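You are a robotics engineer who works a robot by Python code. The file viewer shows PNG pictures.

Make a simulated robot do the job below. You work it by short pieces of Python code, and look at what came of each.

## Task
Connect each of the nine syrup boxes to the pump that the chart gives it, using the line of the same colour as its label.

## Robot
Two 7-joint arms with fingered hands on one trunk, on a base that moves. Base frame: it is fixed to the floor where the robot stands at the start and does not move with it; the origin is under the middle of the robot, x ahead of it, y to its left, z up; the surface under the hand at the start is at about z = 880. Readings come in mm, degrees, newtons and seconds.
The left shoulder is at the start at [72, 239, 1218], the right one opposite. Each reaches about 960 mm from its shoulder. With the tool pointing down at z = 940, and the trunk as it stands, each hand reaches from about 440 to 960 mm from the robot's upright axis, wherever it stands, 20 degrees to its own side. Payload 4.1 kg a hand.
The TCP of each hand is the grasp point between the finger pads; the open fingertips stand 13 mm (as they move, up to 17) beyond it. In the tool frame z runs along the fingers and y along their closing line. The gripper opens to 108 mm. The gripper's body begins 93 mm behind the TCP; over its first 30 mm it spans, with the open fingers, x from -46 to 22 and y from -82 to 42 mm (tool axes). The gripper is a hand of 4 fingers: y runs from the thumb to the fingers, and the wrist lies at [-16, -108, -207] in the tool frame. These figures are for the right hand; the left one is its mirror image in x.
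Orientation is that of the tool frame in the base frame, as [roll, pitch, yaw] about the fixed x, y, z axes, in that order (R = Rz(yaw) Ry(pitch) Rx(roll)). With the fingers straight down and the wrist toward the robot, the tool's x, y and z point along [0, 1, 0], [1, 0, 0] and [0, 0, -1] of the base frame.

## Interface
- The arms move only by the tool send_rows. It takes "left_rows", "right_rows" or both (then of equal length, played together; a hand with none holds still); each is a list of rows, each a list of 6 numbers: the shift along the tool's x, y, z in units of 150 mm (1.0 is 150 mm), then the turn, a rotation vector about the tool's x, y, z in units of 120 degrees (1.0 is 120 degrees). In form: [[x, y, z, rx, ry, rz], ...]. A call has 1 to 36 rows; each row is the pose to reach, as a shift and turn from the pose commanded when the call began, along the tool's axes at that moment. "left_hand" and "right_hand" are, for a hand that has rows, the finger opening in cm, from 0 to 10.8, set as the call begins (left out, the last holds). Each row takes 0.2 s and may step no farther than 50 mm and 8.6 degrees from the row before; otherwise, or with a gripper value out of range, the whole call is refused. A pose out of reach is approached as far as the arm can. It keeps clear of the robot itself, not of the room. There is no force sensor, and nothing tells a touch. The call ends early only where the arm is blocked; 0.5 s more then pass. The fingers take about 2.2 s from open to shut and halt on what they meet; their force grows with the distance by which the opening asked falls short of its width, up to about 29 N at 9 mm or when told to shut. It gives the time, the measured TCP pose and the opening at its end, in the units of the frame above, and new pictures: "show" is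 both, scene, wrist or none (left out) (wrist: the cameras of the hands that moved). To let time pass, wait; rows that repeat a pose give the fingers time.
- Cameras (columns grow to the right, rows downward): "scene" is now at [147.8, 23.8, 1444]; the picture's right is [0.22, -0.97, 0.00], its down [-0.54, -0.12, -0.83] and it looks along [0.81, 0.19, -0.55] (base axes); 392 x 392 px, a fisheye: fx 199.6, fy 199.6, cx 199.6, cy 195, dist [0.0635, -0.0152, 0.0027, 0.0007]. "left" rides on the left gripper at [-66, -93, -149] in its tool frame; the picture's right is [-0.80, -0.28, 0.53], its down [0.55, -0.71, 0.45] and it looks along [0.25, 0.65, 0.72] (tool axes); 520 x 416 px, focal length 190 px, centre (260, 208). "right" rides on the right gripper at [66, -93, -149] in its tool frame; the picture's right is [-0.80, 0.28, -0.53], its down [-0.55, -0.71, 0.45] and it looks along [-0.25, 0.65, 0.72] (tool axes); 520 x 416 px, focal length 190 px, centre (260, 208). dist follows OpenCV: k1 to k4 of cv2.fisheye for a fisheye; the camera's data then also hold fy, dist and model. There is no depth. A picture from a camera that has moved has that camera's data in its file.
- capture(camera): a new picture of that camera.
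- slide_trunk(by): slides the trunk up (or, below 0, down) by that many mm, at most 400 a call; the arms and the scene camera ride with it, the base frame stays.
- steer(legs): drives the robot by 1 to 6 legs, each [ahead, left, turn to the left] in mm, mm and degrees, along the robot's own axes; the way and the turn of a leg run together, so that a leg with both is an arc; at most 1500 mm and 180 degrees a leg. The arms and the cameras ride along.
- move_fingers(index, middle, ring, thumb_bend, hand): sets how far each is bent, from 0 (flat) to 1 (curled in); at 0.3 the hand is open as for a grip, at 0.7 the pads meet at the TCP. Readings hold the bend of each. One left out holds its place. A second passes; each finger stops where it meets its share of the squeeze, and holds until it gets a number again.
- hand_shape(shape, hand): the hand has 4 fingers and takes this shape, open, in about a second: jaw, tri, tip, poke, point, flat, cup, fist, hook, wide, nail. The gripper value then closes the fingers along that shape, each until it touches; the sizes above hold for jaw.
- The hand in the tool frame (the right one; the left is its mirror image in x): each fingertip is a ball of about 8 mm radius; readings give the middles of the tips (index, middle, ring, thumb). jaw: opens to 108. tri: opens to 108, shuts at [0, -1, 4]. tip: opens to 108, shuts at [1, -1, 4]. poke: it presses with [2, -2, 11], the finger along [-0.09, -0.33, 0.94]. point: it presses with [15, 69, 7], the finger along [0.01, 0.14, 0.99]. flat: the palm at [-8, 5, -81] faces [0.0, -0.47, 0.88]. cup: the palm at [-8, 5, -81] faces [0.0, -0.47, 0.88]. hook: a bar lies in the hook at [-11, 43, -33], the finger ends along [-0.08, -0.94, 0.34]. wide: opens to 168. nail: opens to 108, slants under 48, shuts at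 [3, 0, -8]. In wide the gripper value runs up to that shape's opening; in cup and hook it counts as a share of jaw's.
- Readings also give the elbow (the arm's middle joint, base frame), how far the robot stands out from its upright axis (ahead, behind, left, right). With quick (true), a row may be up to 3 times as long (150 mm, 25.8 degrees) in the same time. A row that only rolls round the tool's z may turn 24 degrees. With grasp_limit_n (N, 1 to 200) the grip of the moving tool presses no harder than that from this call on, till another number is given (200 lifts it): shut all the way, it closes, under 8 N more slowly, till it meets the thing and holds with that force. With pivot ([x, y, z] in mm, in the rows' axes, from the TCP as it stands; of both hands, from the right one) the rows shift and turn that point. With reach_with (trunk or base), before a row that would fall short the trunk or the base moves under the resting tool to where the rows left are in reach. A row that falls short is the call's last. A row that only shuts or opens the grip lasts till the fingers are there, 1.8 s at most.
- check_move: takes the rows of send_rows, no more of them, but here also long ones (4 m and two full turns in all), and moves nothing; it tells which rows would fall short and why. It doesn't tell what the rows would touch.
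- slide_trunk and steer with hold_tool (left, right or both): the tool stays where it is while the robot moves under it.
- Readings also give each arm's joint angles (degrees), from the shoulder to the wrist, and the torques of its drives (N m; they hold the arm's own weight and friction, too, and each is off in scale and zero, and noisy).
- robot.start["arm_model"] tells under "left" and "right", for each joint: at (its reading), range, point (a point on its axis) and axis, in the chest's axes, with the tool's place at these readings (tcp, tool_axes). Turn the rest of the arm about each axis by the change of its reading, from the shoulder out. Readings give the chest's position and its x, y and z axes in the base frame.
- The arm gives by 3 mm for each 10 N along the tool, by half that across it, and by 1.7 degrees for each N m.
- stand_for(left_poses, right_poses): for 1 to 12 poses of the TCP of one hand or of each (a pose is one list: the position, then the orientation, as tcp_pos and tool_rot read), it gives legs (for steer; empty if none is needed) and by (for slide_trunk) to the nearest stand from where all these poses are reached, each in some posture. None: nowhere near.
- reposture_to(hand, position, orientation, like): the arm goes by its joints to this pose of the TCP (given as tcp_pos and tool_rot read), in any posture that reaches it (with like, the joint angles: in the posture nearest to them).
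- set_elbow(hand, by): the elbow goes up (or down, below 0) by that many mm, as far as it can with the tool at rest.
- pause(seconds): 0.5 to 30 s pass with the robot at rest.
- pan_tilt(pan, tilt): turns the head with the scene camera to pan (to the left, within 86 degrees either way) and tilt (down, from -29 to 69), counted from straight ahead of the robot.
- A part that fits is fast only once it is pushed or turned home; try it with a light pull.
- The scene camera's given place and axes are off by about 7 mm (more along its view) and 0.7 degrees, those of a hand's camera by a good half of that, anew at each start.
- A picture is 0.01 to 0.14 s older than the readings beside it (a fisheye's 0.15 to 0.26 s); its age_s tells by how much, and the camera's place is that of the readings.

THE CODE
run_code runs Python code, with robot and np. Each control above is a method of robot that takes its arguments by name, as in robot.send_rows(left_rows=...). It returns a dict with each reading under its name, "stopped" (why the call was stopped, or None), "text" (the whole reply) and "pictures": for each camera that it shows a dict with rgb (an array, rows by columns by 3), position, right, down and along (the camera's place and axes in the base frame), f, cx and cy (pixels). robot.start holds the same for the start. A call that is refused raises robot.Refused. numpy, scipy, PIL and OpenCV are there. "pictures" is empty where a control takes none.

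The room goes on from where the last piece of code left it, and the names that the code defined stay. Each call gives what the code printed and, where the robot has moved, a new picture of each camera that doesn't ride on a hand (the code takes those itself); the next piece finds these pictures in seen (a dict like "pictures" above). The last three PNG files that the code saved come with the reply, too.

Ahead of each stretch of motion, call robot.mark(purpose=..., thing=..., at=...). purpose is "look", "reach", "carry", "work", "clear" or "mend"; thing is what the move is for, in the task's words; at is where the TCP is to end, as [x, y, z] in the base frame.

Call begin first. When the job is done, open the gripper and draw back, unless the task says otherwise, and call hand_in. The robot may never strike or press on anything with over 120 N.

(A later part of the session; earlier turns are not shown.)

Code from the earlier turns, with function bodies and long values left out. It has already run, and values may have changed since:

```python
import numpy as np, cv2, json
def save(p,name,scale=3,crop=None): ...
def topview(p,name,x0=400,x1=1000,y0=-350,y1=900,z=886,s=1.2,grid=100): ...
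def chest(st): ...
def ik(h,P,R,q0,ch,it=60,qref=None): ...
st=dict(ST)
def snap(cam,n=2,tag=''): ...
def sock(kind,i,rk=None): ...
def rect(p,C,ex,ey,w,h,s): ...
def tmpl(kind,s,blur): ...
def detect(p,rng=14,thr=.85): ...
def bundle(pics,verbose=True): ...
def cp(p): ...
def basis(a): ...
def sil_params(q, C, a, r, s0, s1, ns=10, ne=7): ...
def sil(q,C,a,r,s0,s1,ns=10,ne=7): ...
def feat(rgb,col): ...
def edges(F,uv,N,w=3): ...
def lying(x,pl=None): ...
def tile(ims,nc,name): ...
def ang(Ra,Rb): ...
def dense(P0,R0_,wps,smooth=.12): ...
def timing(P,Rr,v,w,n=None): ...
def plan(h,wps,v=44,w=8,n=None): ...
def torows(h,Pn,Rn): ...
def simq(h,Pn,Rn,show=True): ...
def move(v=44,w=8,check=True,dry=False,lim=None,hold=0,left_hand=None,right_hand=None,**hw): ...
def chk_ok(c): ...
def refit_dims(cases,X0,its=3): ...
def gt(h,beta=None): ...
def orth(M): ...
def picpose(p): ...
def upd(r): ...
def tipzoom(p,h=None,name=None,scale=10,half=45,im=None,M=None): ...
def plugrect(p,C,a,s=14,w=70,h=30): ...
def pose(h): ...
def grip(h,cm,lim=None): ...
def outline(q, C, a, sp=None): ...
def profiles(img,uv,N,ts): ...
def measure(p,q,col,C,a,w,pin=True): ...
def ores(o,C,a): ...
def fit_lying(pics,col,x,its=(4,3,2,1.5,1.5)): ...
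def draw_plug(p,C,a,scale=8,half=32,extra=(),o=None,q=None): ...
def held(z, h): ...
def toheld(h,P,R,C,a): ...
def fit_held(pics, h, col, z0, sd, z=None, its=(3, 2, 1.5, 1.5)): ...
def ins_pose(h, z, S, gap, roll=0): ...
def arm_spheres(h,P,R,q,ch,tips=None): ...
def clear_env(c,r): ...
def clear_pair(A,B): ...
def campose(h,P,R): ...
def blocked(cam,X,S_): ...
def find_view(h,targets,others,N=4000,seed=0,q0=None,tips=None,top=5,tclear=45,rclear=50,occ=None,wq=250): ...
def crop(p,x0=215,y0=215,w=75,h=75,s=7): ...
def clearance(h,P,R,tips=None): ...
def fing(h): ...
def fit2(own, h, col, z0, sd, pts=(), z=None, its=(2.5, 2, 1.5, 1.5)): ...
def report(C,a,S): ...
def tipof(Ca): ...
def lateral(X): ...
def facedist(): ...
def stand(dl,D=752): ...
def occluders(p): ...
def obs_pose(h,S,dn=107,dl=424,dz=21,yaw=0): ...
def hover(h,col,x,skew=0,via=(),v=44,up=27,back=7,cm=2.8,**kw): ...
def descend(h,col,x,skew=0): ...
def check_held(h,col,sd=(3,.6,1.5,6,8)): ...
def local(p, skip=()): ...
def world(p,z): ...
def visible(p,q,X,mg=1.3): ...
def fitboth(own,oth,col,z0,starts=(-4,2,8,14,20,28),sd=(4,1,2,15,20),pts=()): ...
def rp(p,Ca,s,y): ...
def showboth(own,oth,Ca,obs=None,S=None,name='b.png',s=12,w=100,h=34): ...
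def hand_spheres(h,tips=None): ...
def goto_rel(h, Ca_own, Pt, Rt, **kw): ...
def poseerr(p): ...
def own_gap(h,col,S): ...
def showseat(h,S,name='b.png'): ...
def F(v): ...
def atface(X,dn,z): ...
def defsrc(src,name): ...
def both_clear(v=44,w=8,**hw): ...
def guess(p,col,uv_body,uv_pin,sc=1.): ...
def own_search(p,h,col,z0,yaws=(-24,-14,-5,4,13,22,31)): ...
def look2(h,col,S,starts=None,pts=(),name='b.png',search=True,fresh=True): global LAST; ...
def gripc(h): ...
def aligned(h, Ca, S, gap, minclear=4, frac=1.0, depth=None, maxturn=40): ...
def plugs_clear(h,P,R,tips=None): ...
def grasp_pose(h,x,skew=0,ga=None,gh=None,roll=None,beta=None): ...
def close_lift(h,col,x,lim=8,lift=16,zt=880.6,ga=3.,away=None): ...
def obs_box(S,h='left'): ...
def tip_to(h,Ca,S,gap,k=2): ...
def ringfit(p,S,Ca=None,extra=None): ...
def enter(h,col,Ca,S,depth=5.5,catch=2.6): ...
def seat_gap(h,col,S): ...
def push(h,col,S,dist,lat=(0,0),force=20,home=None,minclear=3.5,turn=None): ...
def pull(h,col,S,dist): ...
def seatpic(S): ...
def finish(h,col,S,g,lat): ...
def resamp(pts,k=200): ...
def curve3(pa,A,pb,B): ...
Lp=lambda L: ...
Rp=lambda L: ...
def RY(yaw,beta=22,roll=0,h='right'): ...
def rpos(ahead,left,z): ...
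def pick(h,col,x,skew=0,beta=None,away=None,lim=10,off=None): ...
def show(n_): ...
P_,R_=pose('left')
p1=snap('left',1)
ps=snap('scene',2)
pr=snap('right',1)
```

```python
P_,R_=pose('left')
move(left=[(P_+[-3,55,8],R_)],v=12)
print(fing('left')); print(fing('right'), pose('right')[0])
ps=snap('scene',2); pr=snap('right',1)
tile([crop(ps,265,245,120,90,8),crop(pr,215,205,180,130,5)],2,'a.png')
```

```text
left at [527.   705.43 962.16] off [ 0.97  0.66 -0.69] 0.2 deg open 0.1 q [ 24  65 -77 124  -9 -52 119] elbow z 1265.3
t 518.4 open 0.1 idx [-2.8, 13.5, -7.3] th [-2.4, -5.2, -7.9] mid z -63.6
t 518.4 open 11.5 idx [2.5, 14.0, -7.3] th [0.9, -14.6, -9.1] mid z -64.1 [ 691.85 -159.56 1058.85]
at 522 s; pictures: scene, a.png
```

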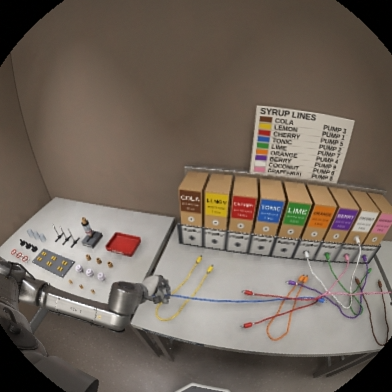

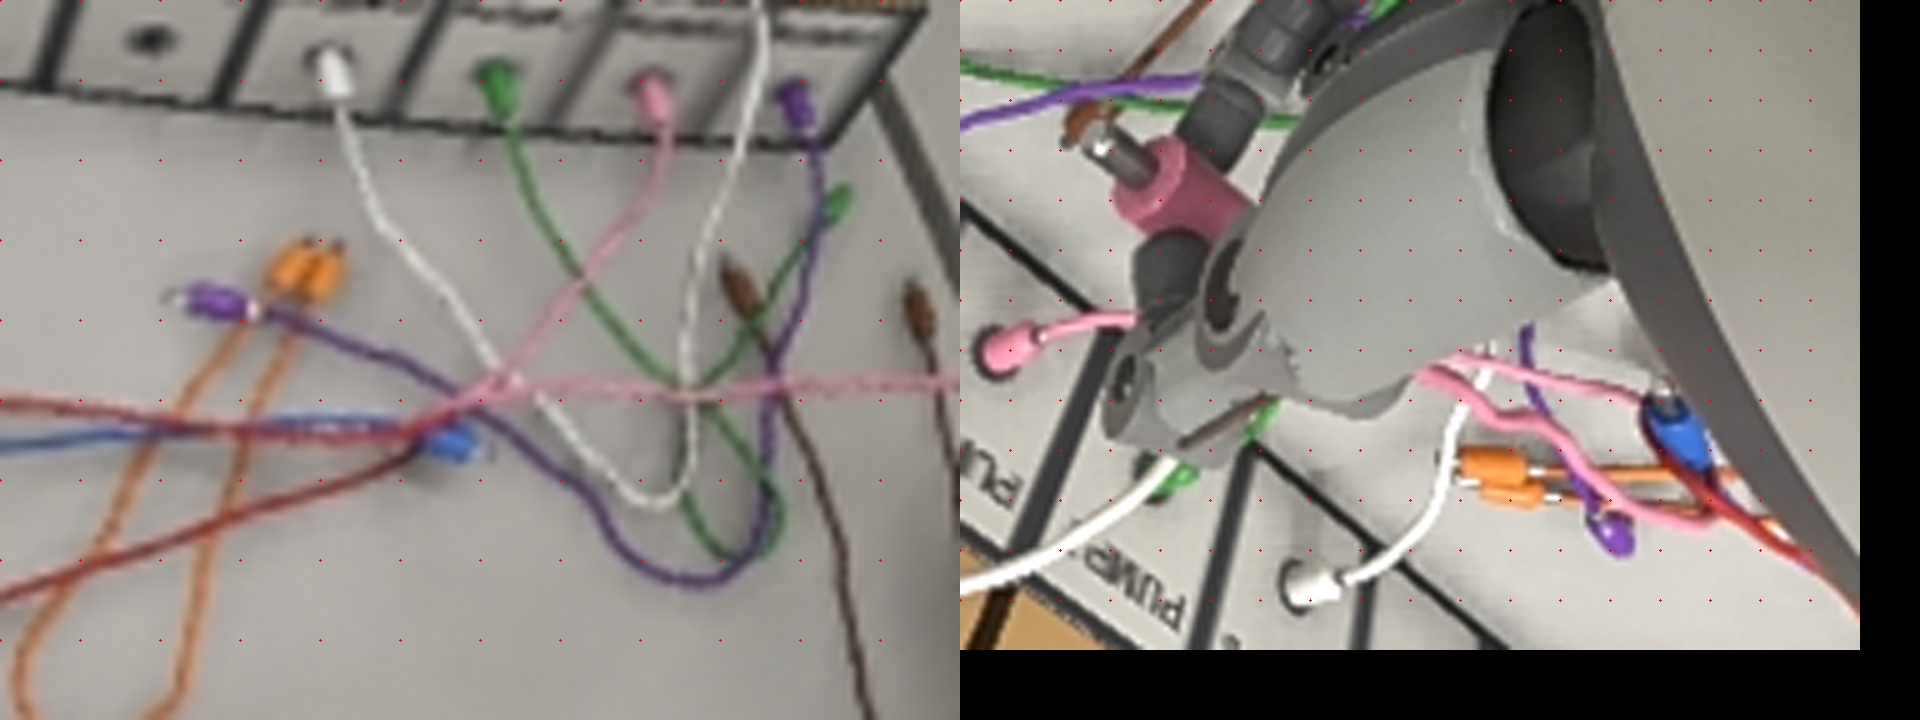

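```python
P_,R_=pose('left')
move(left=[(P_+[-3,50,5],R_)],v=12)
print(fing('left')); print(fing('right'), pose('right')[0])
ps=snap('scene',2); pr=snap('right',1)
tile([crop(ps,265,245,120,90,8),crop(pr,215,205,180,130,5)],2,'a.png')
```

```text
left at [524.82 752.55 967.85] off [ 0.82 -2.88  0.69] 0.2 deg open 0.1 q [ 22  72 -75 122  -9 -44 120] elbow z 1299.2
t 528.5 open 0.1 idx [-2.6, 12.6, -5.6] th [-3.0, -3.8, -8.0] mid z -63.6
t 528.5 open 10.8 idx [3.3, 12.9, -6.7] th [1.1, -13.9, -8.0] mid z -63.9 [ 692.68 -156.86 1059.53]
at 532 s; pictures: scene, a.png
```

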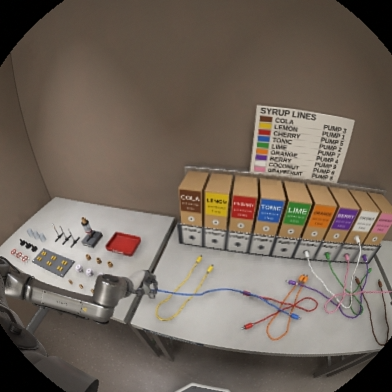

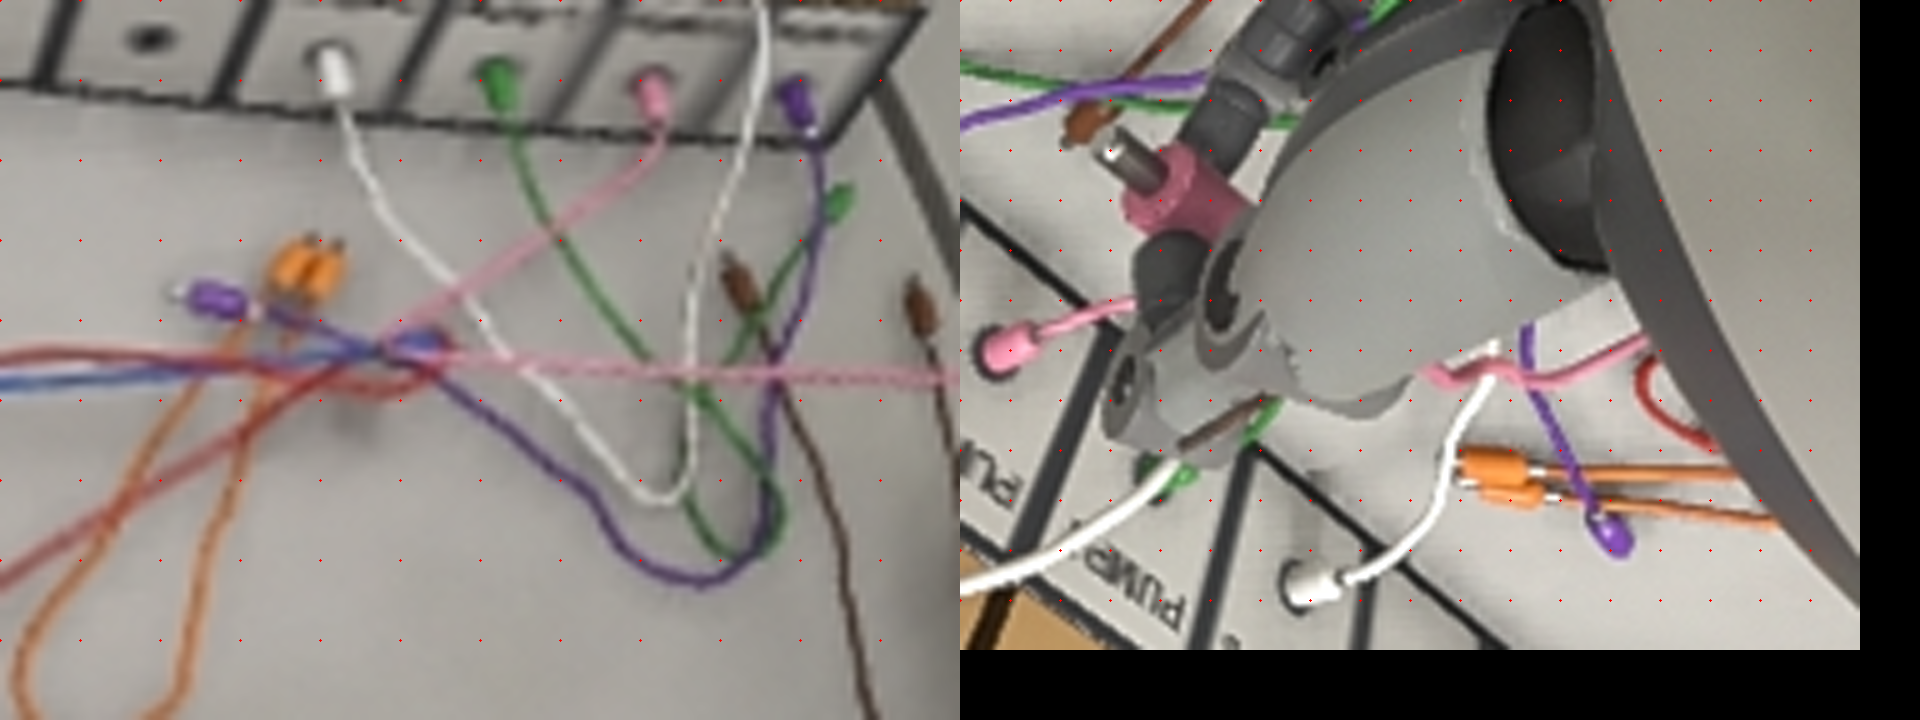

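```python
ps=snap('scene',3); pr=snap('right',1); pl=snap('left',1)
save(crop(ps,140,235,252,120,7),'a.png',1); save(pr,'b.png',2); save(pl,'c.png',2)
print(fing('right'),fing('left'))
```

```text
t 528.5 open 10.8 idx [3.3, 12.9, -6.7] th [1.1, -13.9, -8.0] mid z -63.9 t 528.5 open 0.1 idx [-2.6, 12.6, -5.6] th [-3.0, -3.8, -8.0] mid z -63.6
at 539 s; pictures: a.png, b.png, c.png
```

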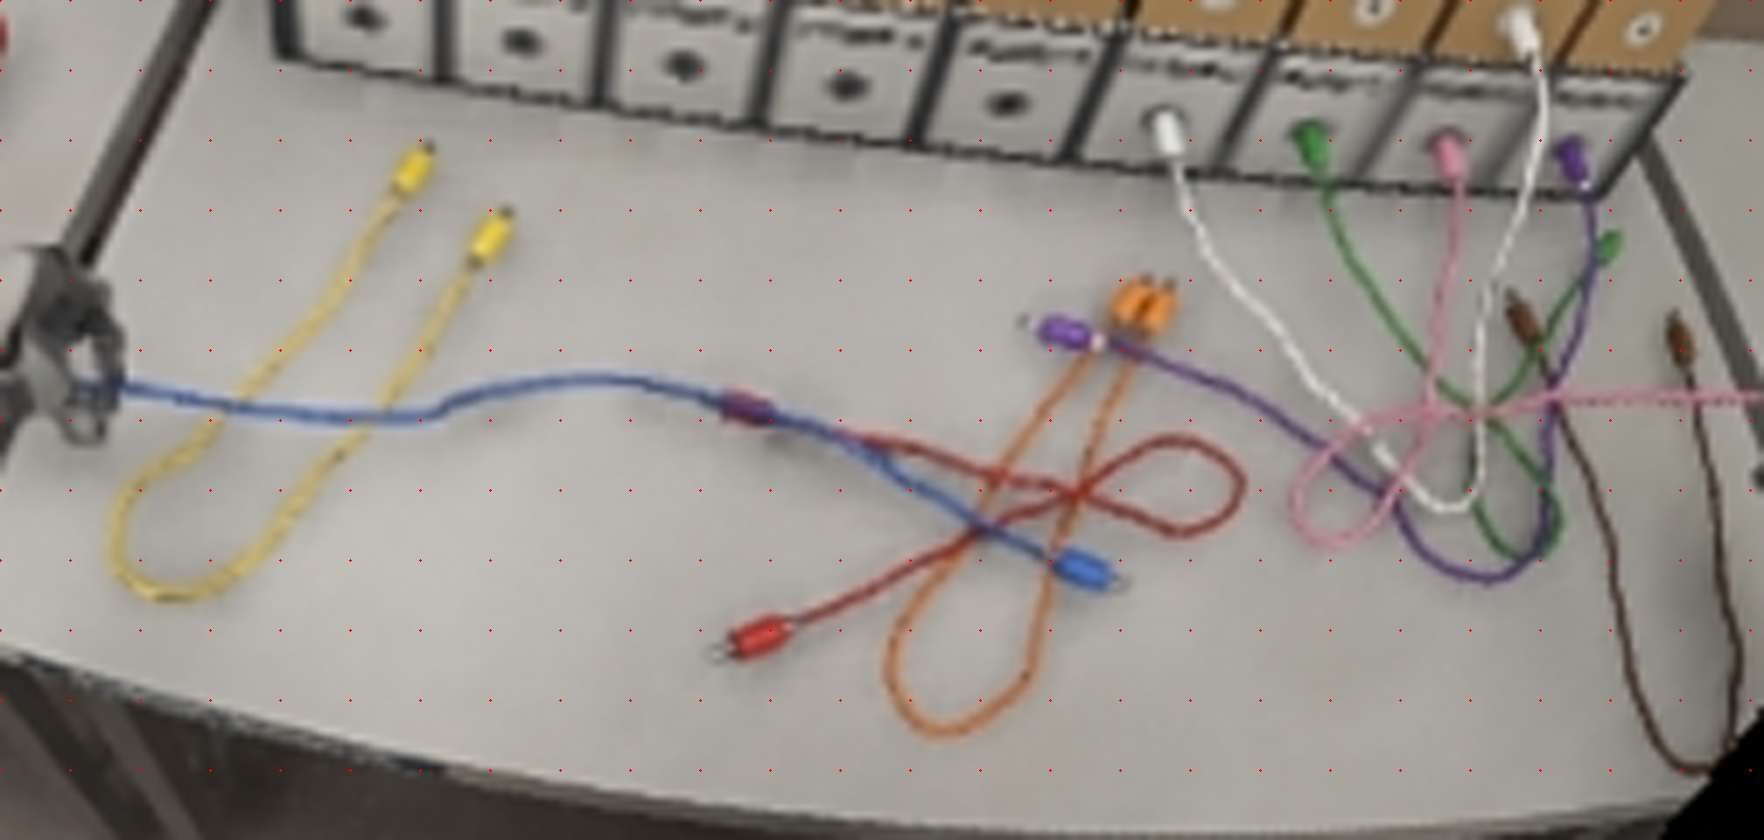

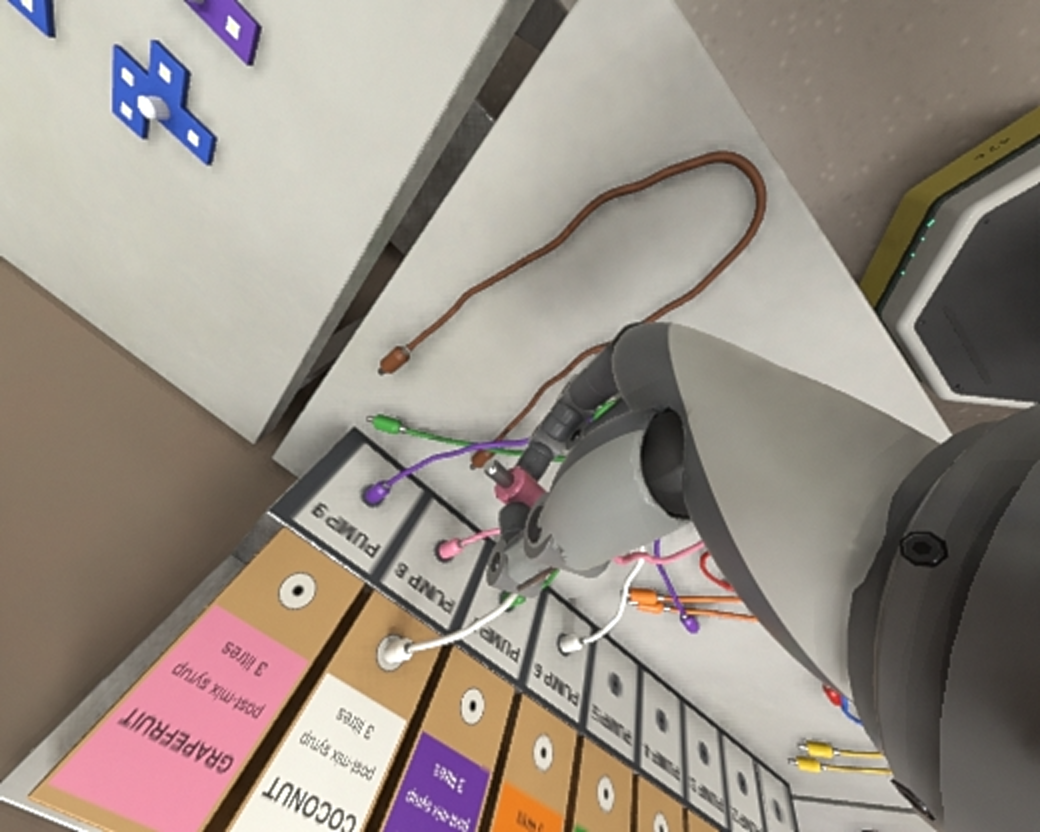

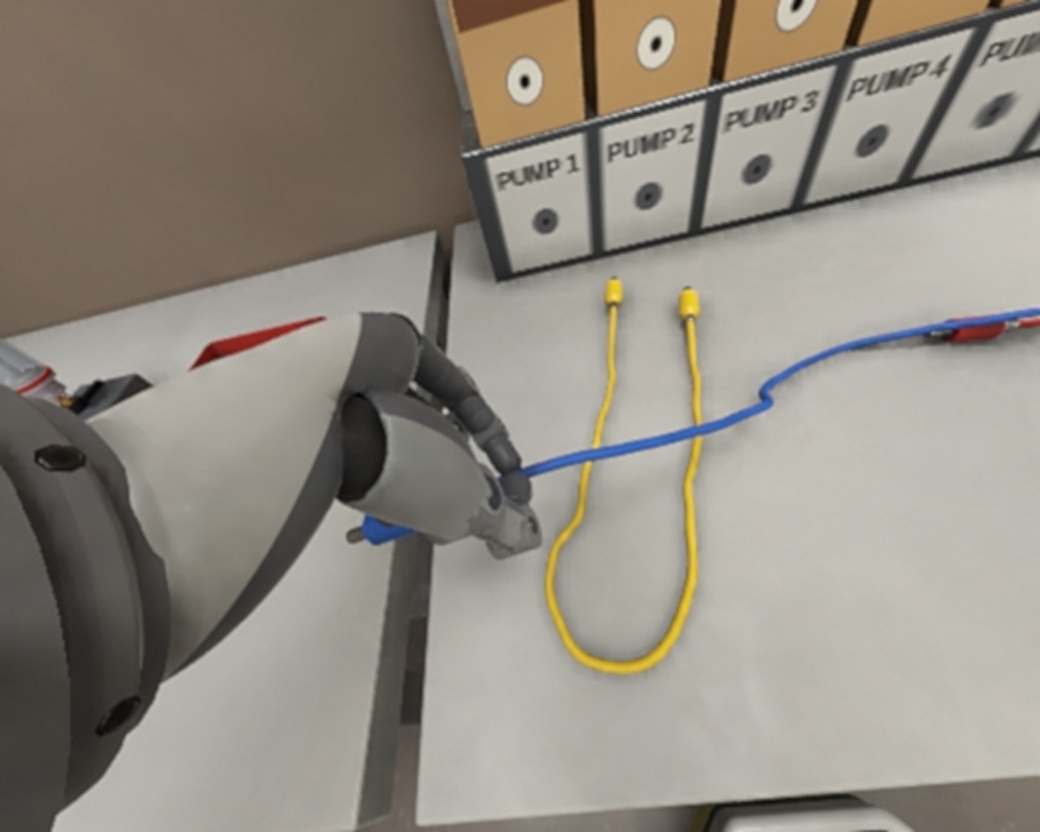

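```python
topview(cp(ps),'a.png',x0=400,x1=1020,y0=-330,y1=900,z=886,s=1.5,grid=100)
print([ (k,np.round(sock('P',k))) for k in range(1,10)])
P_,R_=pose('left')
for Pt_,yw in [((690,520,1420),-70),((690,520,1420),-100),((760,540,1420),-80)]:
    q,e,er,pts=ik('left',np.array(Pt_,float),RY(yw,22,0,'left'),st['left_joint angles'],chest(st)); print(Pt_,yw,np.round(q),round(e),round(er),np.round(pts[3]))
```

```text
[(1, array([865., 749., 939.])), (2, array([880., 638., 939.])), (3, array([895., 527., 939.])), (4, array([910., 415., 939.])), (5, array([925., 304., 939.])), (6, array([940., 193., 939.])), (7, array([955.,  82., 939.])), (8, array([969., -29., 939.])), (9, array([ 984., -140.,  939.]))]
(690, 520, 1420) -70 [101.  56. -75. 124.  68. -76. 115.] 0 0 [ 427.  887. 1578.]
(690, 520, 1420) -100 [ 93.  59. -66. 118.  81. -61.  76.] 0 0 [ 417.  915. 1542.]
(760, 540, 1420) -80 [ 95.  54. -71. 109.  71. -68.  92.] 0 0 [ 440.  887. 1545.]
at 539 s; pictures: a.png
```

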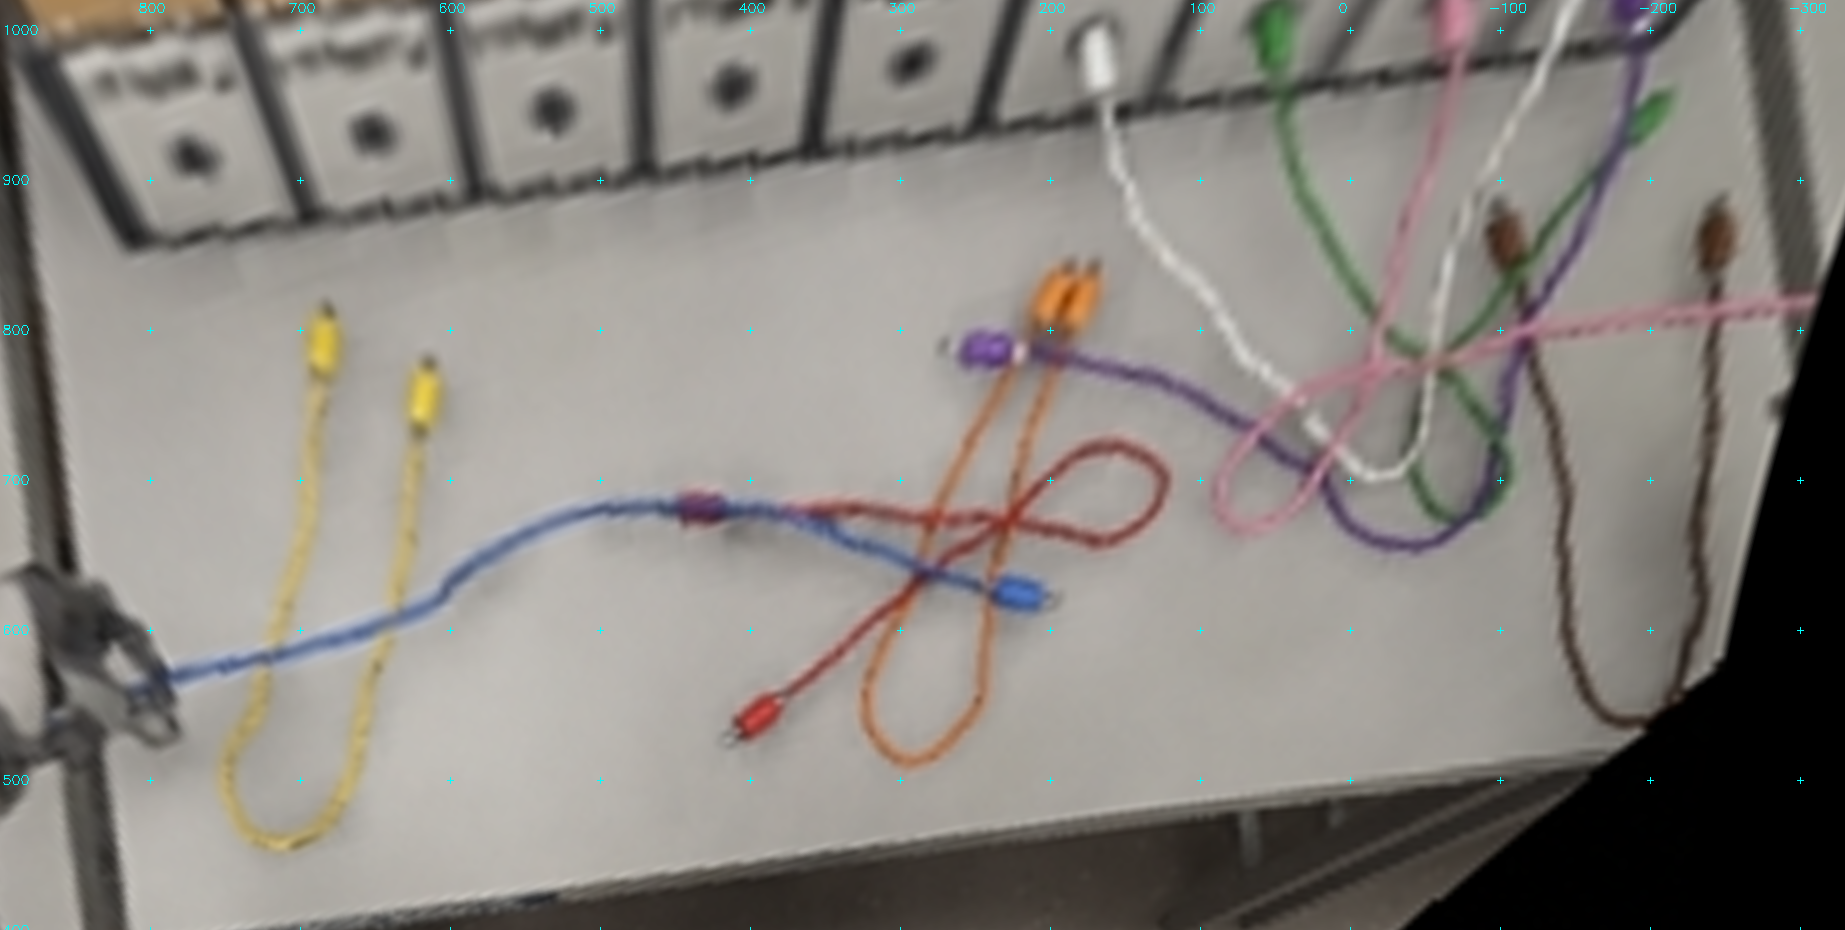

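```python
wl=[(np.array([580,700,1130.]),RY(-75,22,0,'left')),(np.array([700,570,1340.]),RY(-85,25,0,'left')),(np.array([775,520,1465.]),RY(-95,28,0,'left'))]
both_clear(left=wl,v=40)
move(left=wl,v=40,dry=True)
```

```text
arms, rack, table, plugs: [[358, 358, 358, 358, 357, 357, 357, 356, 356, 355, 355, 355, 354, 354, 353, 353, 353], [288, 277, 266, 255, 243, 230, 216, 204, 193, 183, 179, 180, 187, 199, 216, 236, 243], [106, 140, 174, 208, 241, 273, 303, 333, 362, 391, 420, 450, 480, 511, 535, 545, 548], [653, 641, 631, 622, 614, 605, 596, 588, 582, 578, 577, 579, 584, 592, 604, 617, 622]]
17 rows every row is in reach
left fingertips at the last pose, as now bent (base frame): [[787.0, 523.0, 1472.0], [775.0, 562.0, 1517.0], [774.0, 581.0, 1515.0], [769.0, 525.0, 1473.0]]
0 [531.29 746.4  986.83] [ 20.7   71.34 -69.94 124.66  -3.37 -45.53 113.9 ] 0 0 elbow [ 180.95 1024.67 1294.92]
3 [ 567.41  711.62 1089.66] [ 29.22  71.98 -61.82 135.35  16.55 -56.24 102.18] 0 0 elbow [ 218.03 1025.84 1319.52]
6 [ 611.6   665.67 1184.44] [ 43.79  68.55 -56.92 137.63  35.06 -65.11  96.75] 0 0 elbow [ 285.28 1011.07 1346.73]
9 [ 661.4   612.05 1272.4 ] [ 59.98  62.61 -55.29 132.07  50.49 -69.52  93.23] 0 0 elbow [ 359.52  978.1  1388.27]
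12 [ 713.31  563.13 1361.78] [ 75.78  57.3  -56.49 120.22  64.91 -68.13  86.54] 0 0 elbow [ 414.63  936.01 1451.05]
15 [ 768.51  524.34 1454.18] [ 89.16  50.8  -57.36 101.3   80.81 -65.58  71.48] 0 0 elbow [ 451.76  882.58 1513.03]
16 [ 775.  520. 1465.] [ 90.81  49.93 -57.75  98.6   82.81 -65.28  69.35] 0 0 elbow [ 455.2   875.   1521.14]
at 544 s; pictures: scene
```

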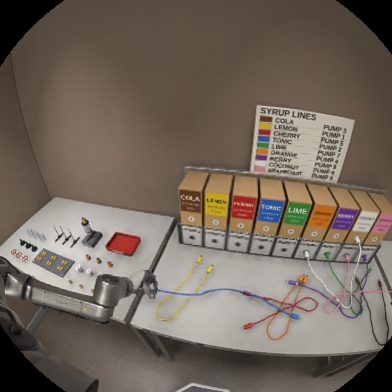

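```python
robot.mark(purpose='mend',thing='blue line (lay it down clear of the others)',at=[775,520,1465])
move(left=wl,v=32)
ps=snap('scene',2); pl=snap('left',1); pr=snap('right',1)
save(crop(ps,120,100,272,255,5),'a.png',1); save(pl,'b.png',2)
```

```text
left at [ 775.16  521.87 1465.19] off [0.16 1.87 0.19] 0.1 deg open 0.1 q [ 94  52 -64 100  85 -61  70] elbow z 1546.3
at 554 s; pictures: scene, a.png, b.png
```

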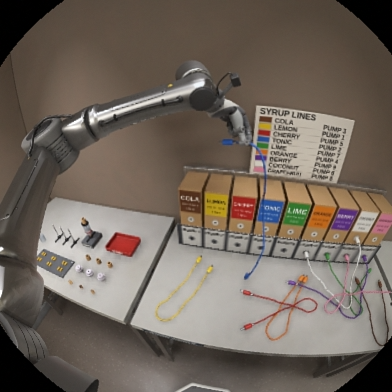

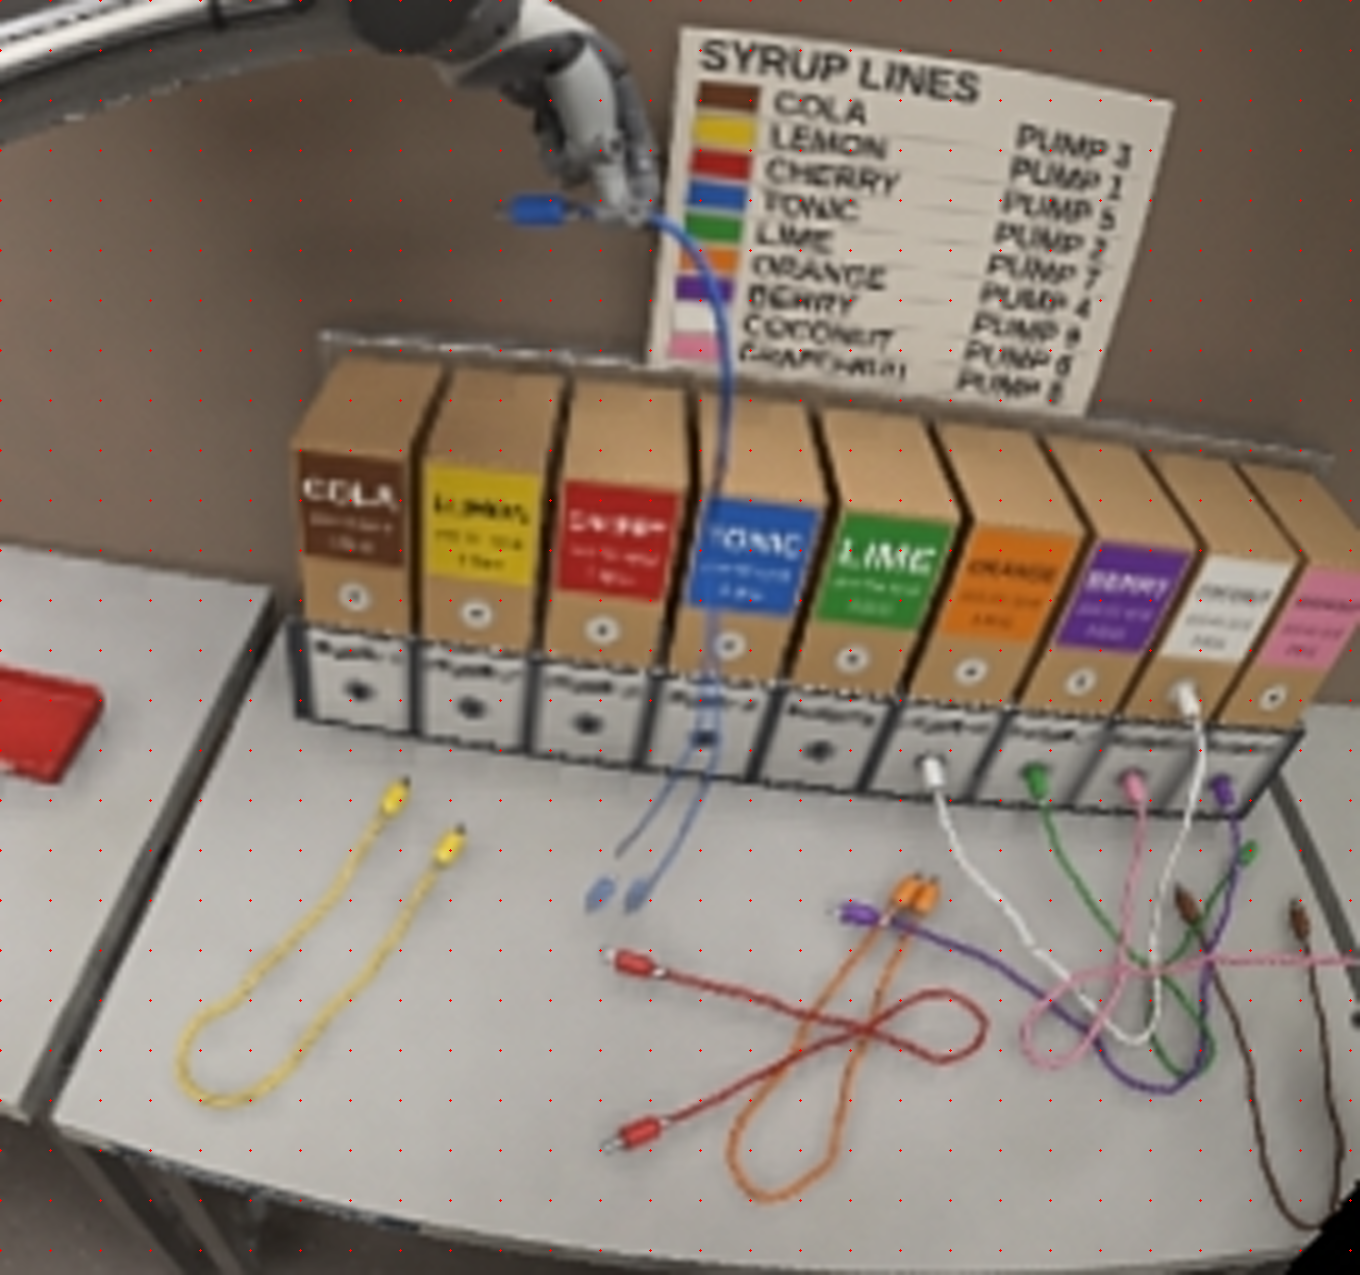

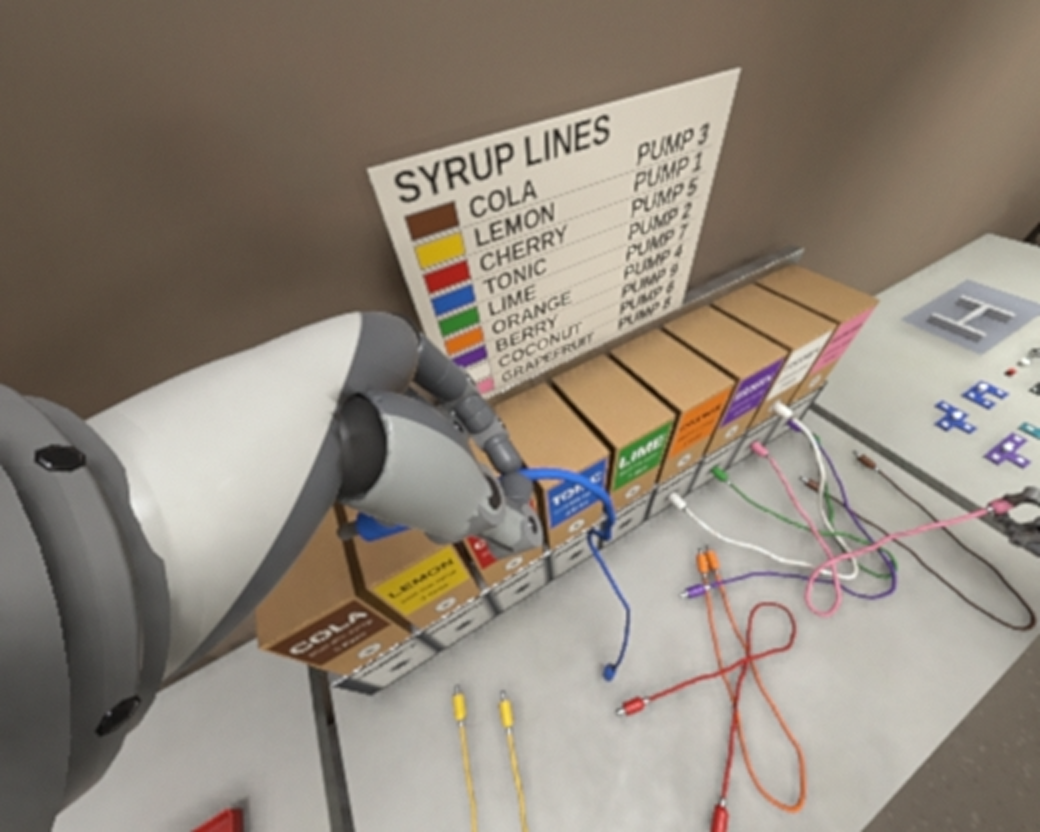

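```python
wl=[(np.array([775,560,1440.]),RY(-95,28,0,'left')),(np.array([670,570,1385.]),RY(-100,28,0,'left')),(np.array([570,570,1250.]),RY(-112,26,0,'left'))]
robot.mark(purpose='mend',thing='blue line (lay it down clear of the others)',at=[570,570,1250])
move(left=wl,v=24)
ps=snap('scene',1); pl=snap('left',1)
save(crop(ps,120,140,272,215,5),'a.png',1); save(pl,'b.png',2)
```

```text
left at [ 569.8   571.13 1250.45] off [-0.2   1.13  0.45] 0.6 deg open 0.1 q [ 66  72 -68 140  63 -44  71] elbow z 1439.2
at 561 s; pictures: scene, a.png, b.png
```

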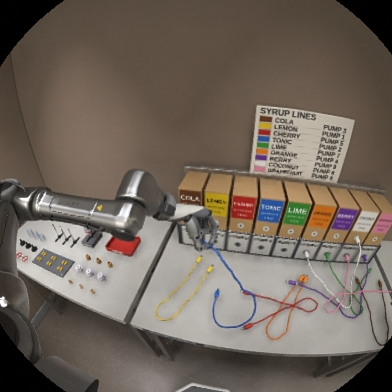

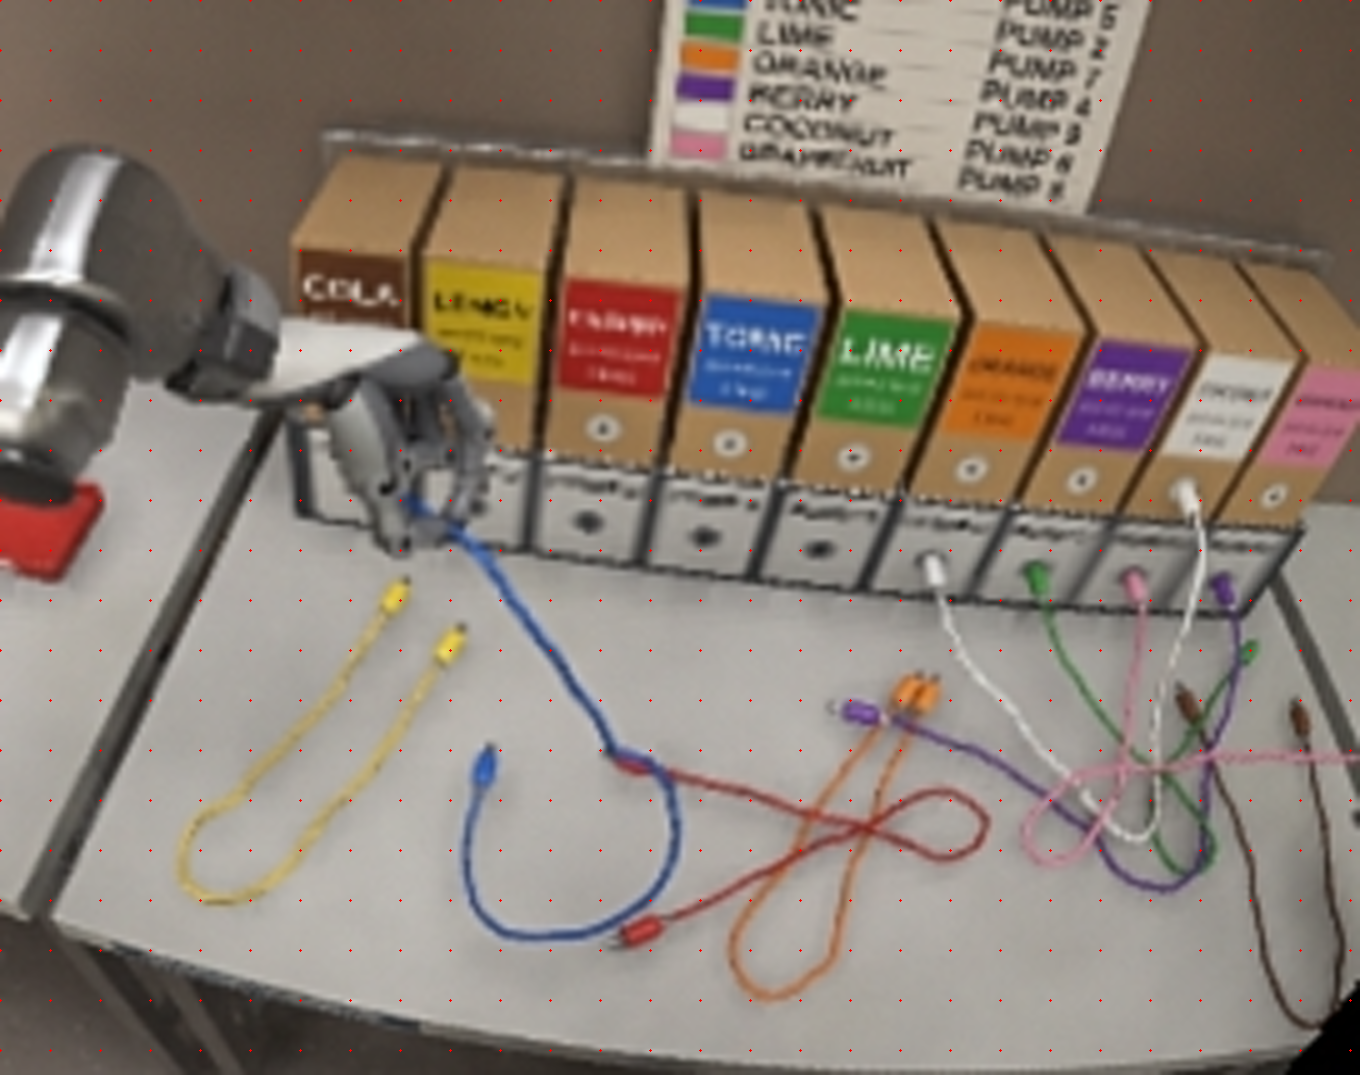

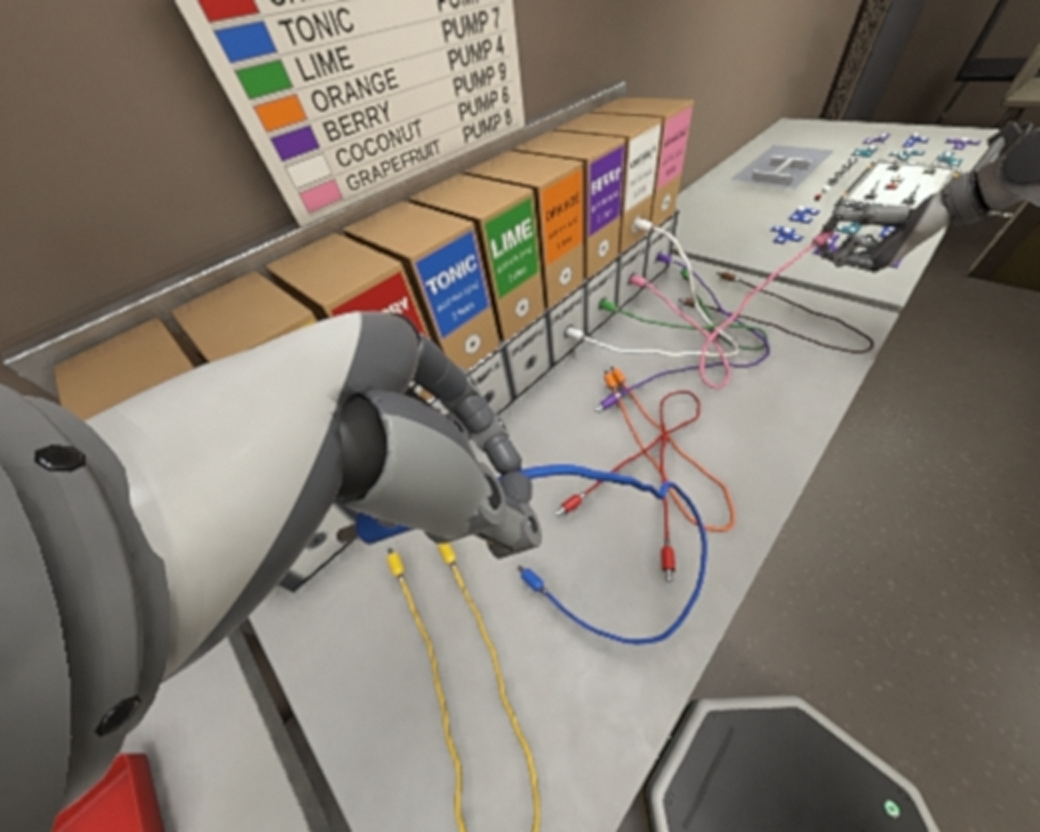

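```python
wl=[(np.array([630,565,1120.]),RY(-120,24,0,'left')),(np.array([715,535,985.]),RY(-125,22,0,'left'))]
both_clear(left=wl,v=24)
move(left=wl,v=24)
ps=snap('scene',1); pl=snap('left',1)
topview(cp(ps),'a.png',x0=400,x1=950,y0=200,y1=800,z=886,s=1.8,grid=50); save(pl,'b.png',2)
```

```text
arms, rack, table, plugs: [[355, 356, 356, 356, 356, 356, 356, 356, 356, 356, 356, 356, 356, 356], [247, 233, 220, 208, 197, 186, 175, 164, 153, 141, 129, 118, 106, 102], [358, 337, 315, 294, 273, 252, 231, 211, 191, 171, 151, 131, 112, 105], [558, 540, 522, 505, 488, 471, 454, 438, 421, 405, 390, 375, 362, 357]]
left at [717.69 539.11 983.72] off [ 2.69  4.11 -1.28] 0.8 deg open 0.1 q [ 62  41 -85  91  74 -26  29] elbow z 1312.9
at 572 s; pictures: scene, a.png, b.png
```

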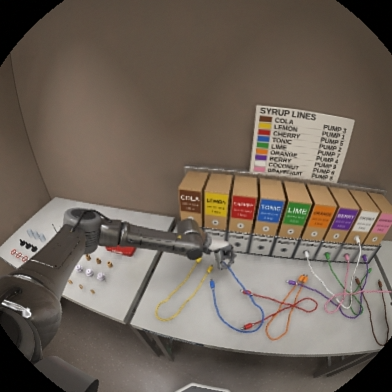

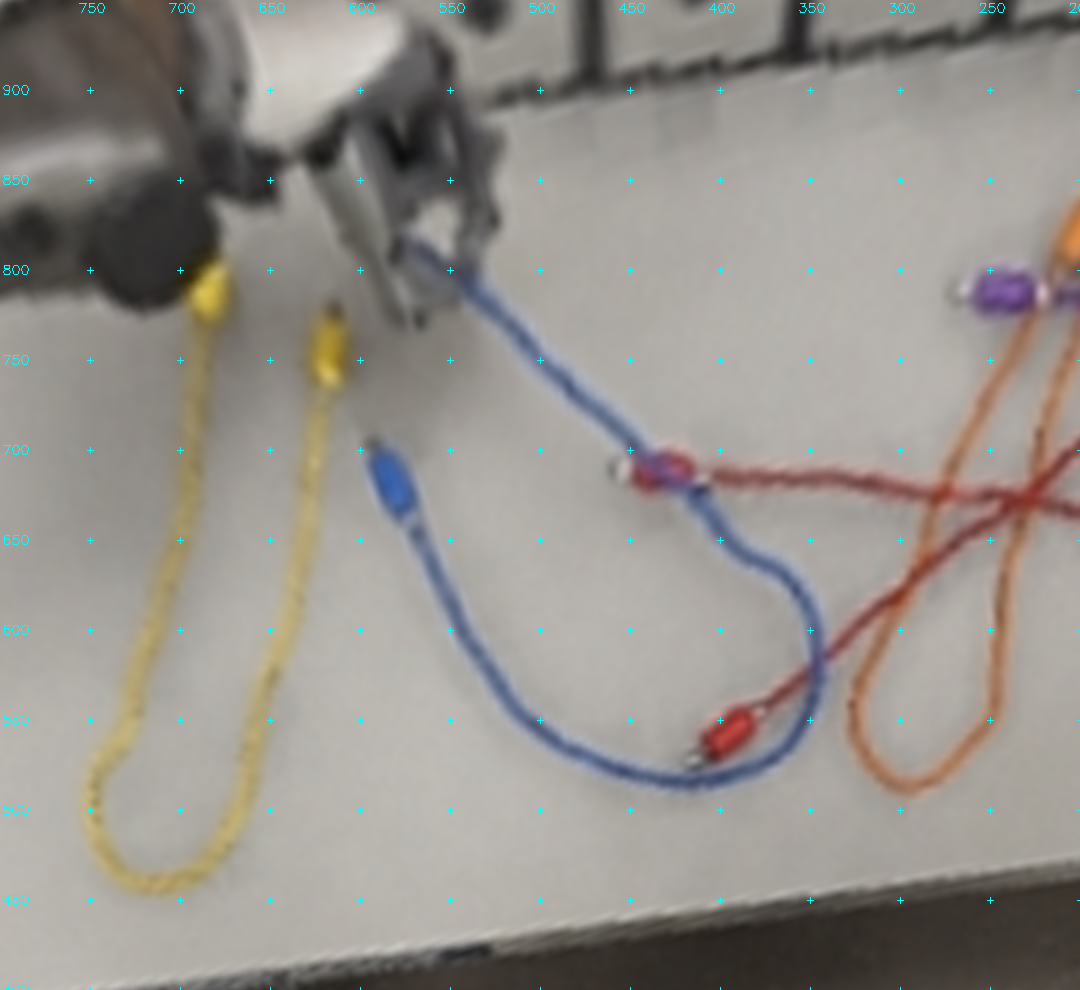

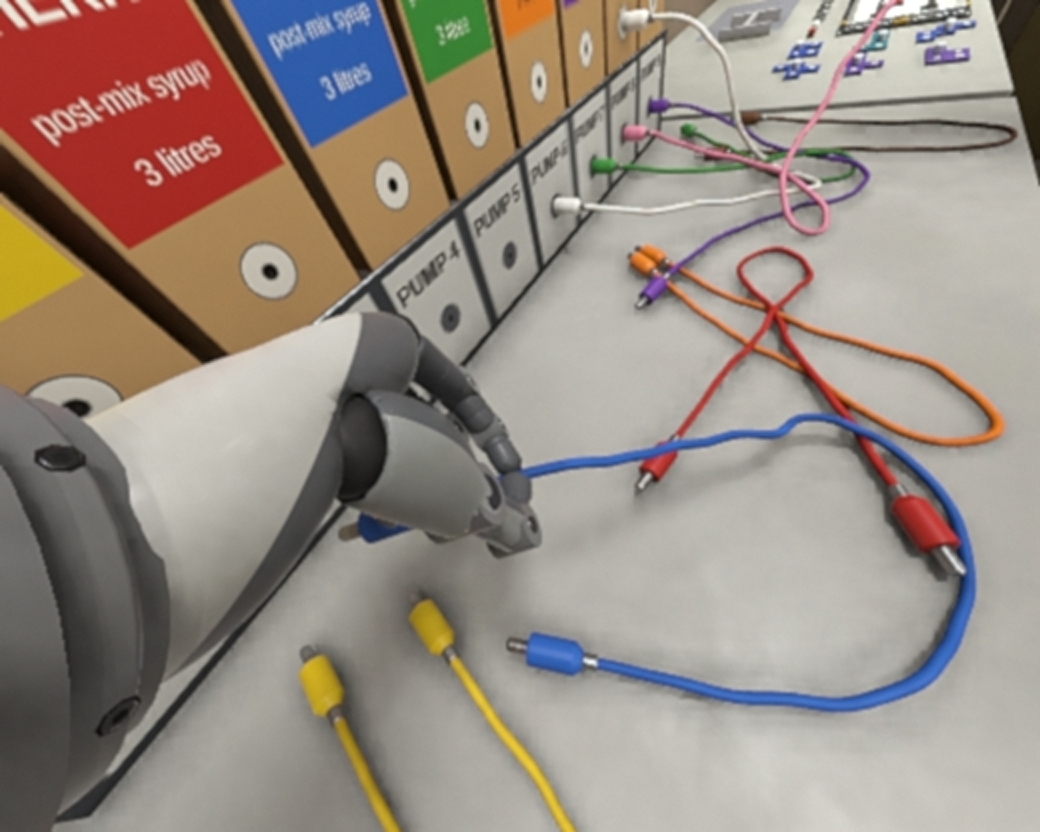

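```python
Rl=RY(-135,26,0,'left'); wl=[(np.array([745,512,925.]),Rl),(np.array([748,510,890.]),Rl)]
both_clear(left=wl,v=20)
robot.mark(purpose='mend',thing='blue line (lay it down clear of the others)',at=[748,510,890])
move(left=wl,v=20)
pl=snap('left',1); save(pl,'b.png',2)
robot.mark(purpose='clear',thing='blue line',at=[745,515,960])
grip('left',2.2)
pl=snap('left',1); save(pl,'c.png',2)
```

```text
arms, rack, table, plugs: [[356, 356, 356, 356, 356, 356, 356], [94, 86, 75, 62, 54, 51, 50], [95, 80, 66, 50, 33, 16, 10], [353, 341, 330, 321, 316, 314, 314]]
left at [744.4  508.56 891.54] off [-3.6  -1.44  1.54] 0.4 deg open 0.1 q [ 56  20 -70  51 109 -42 -27] elbow z 1238.4
left opening 24.0 tips [[-2.1, 19.5, -7.6], [9.1, -4.7, -51.6], [27.5, -6.9, -59.8], [0.0, -19.3, -9.8]] t 583.5
at 584 s; pictures: scene, b.png, c.png
```

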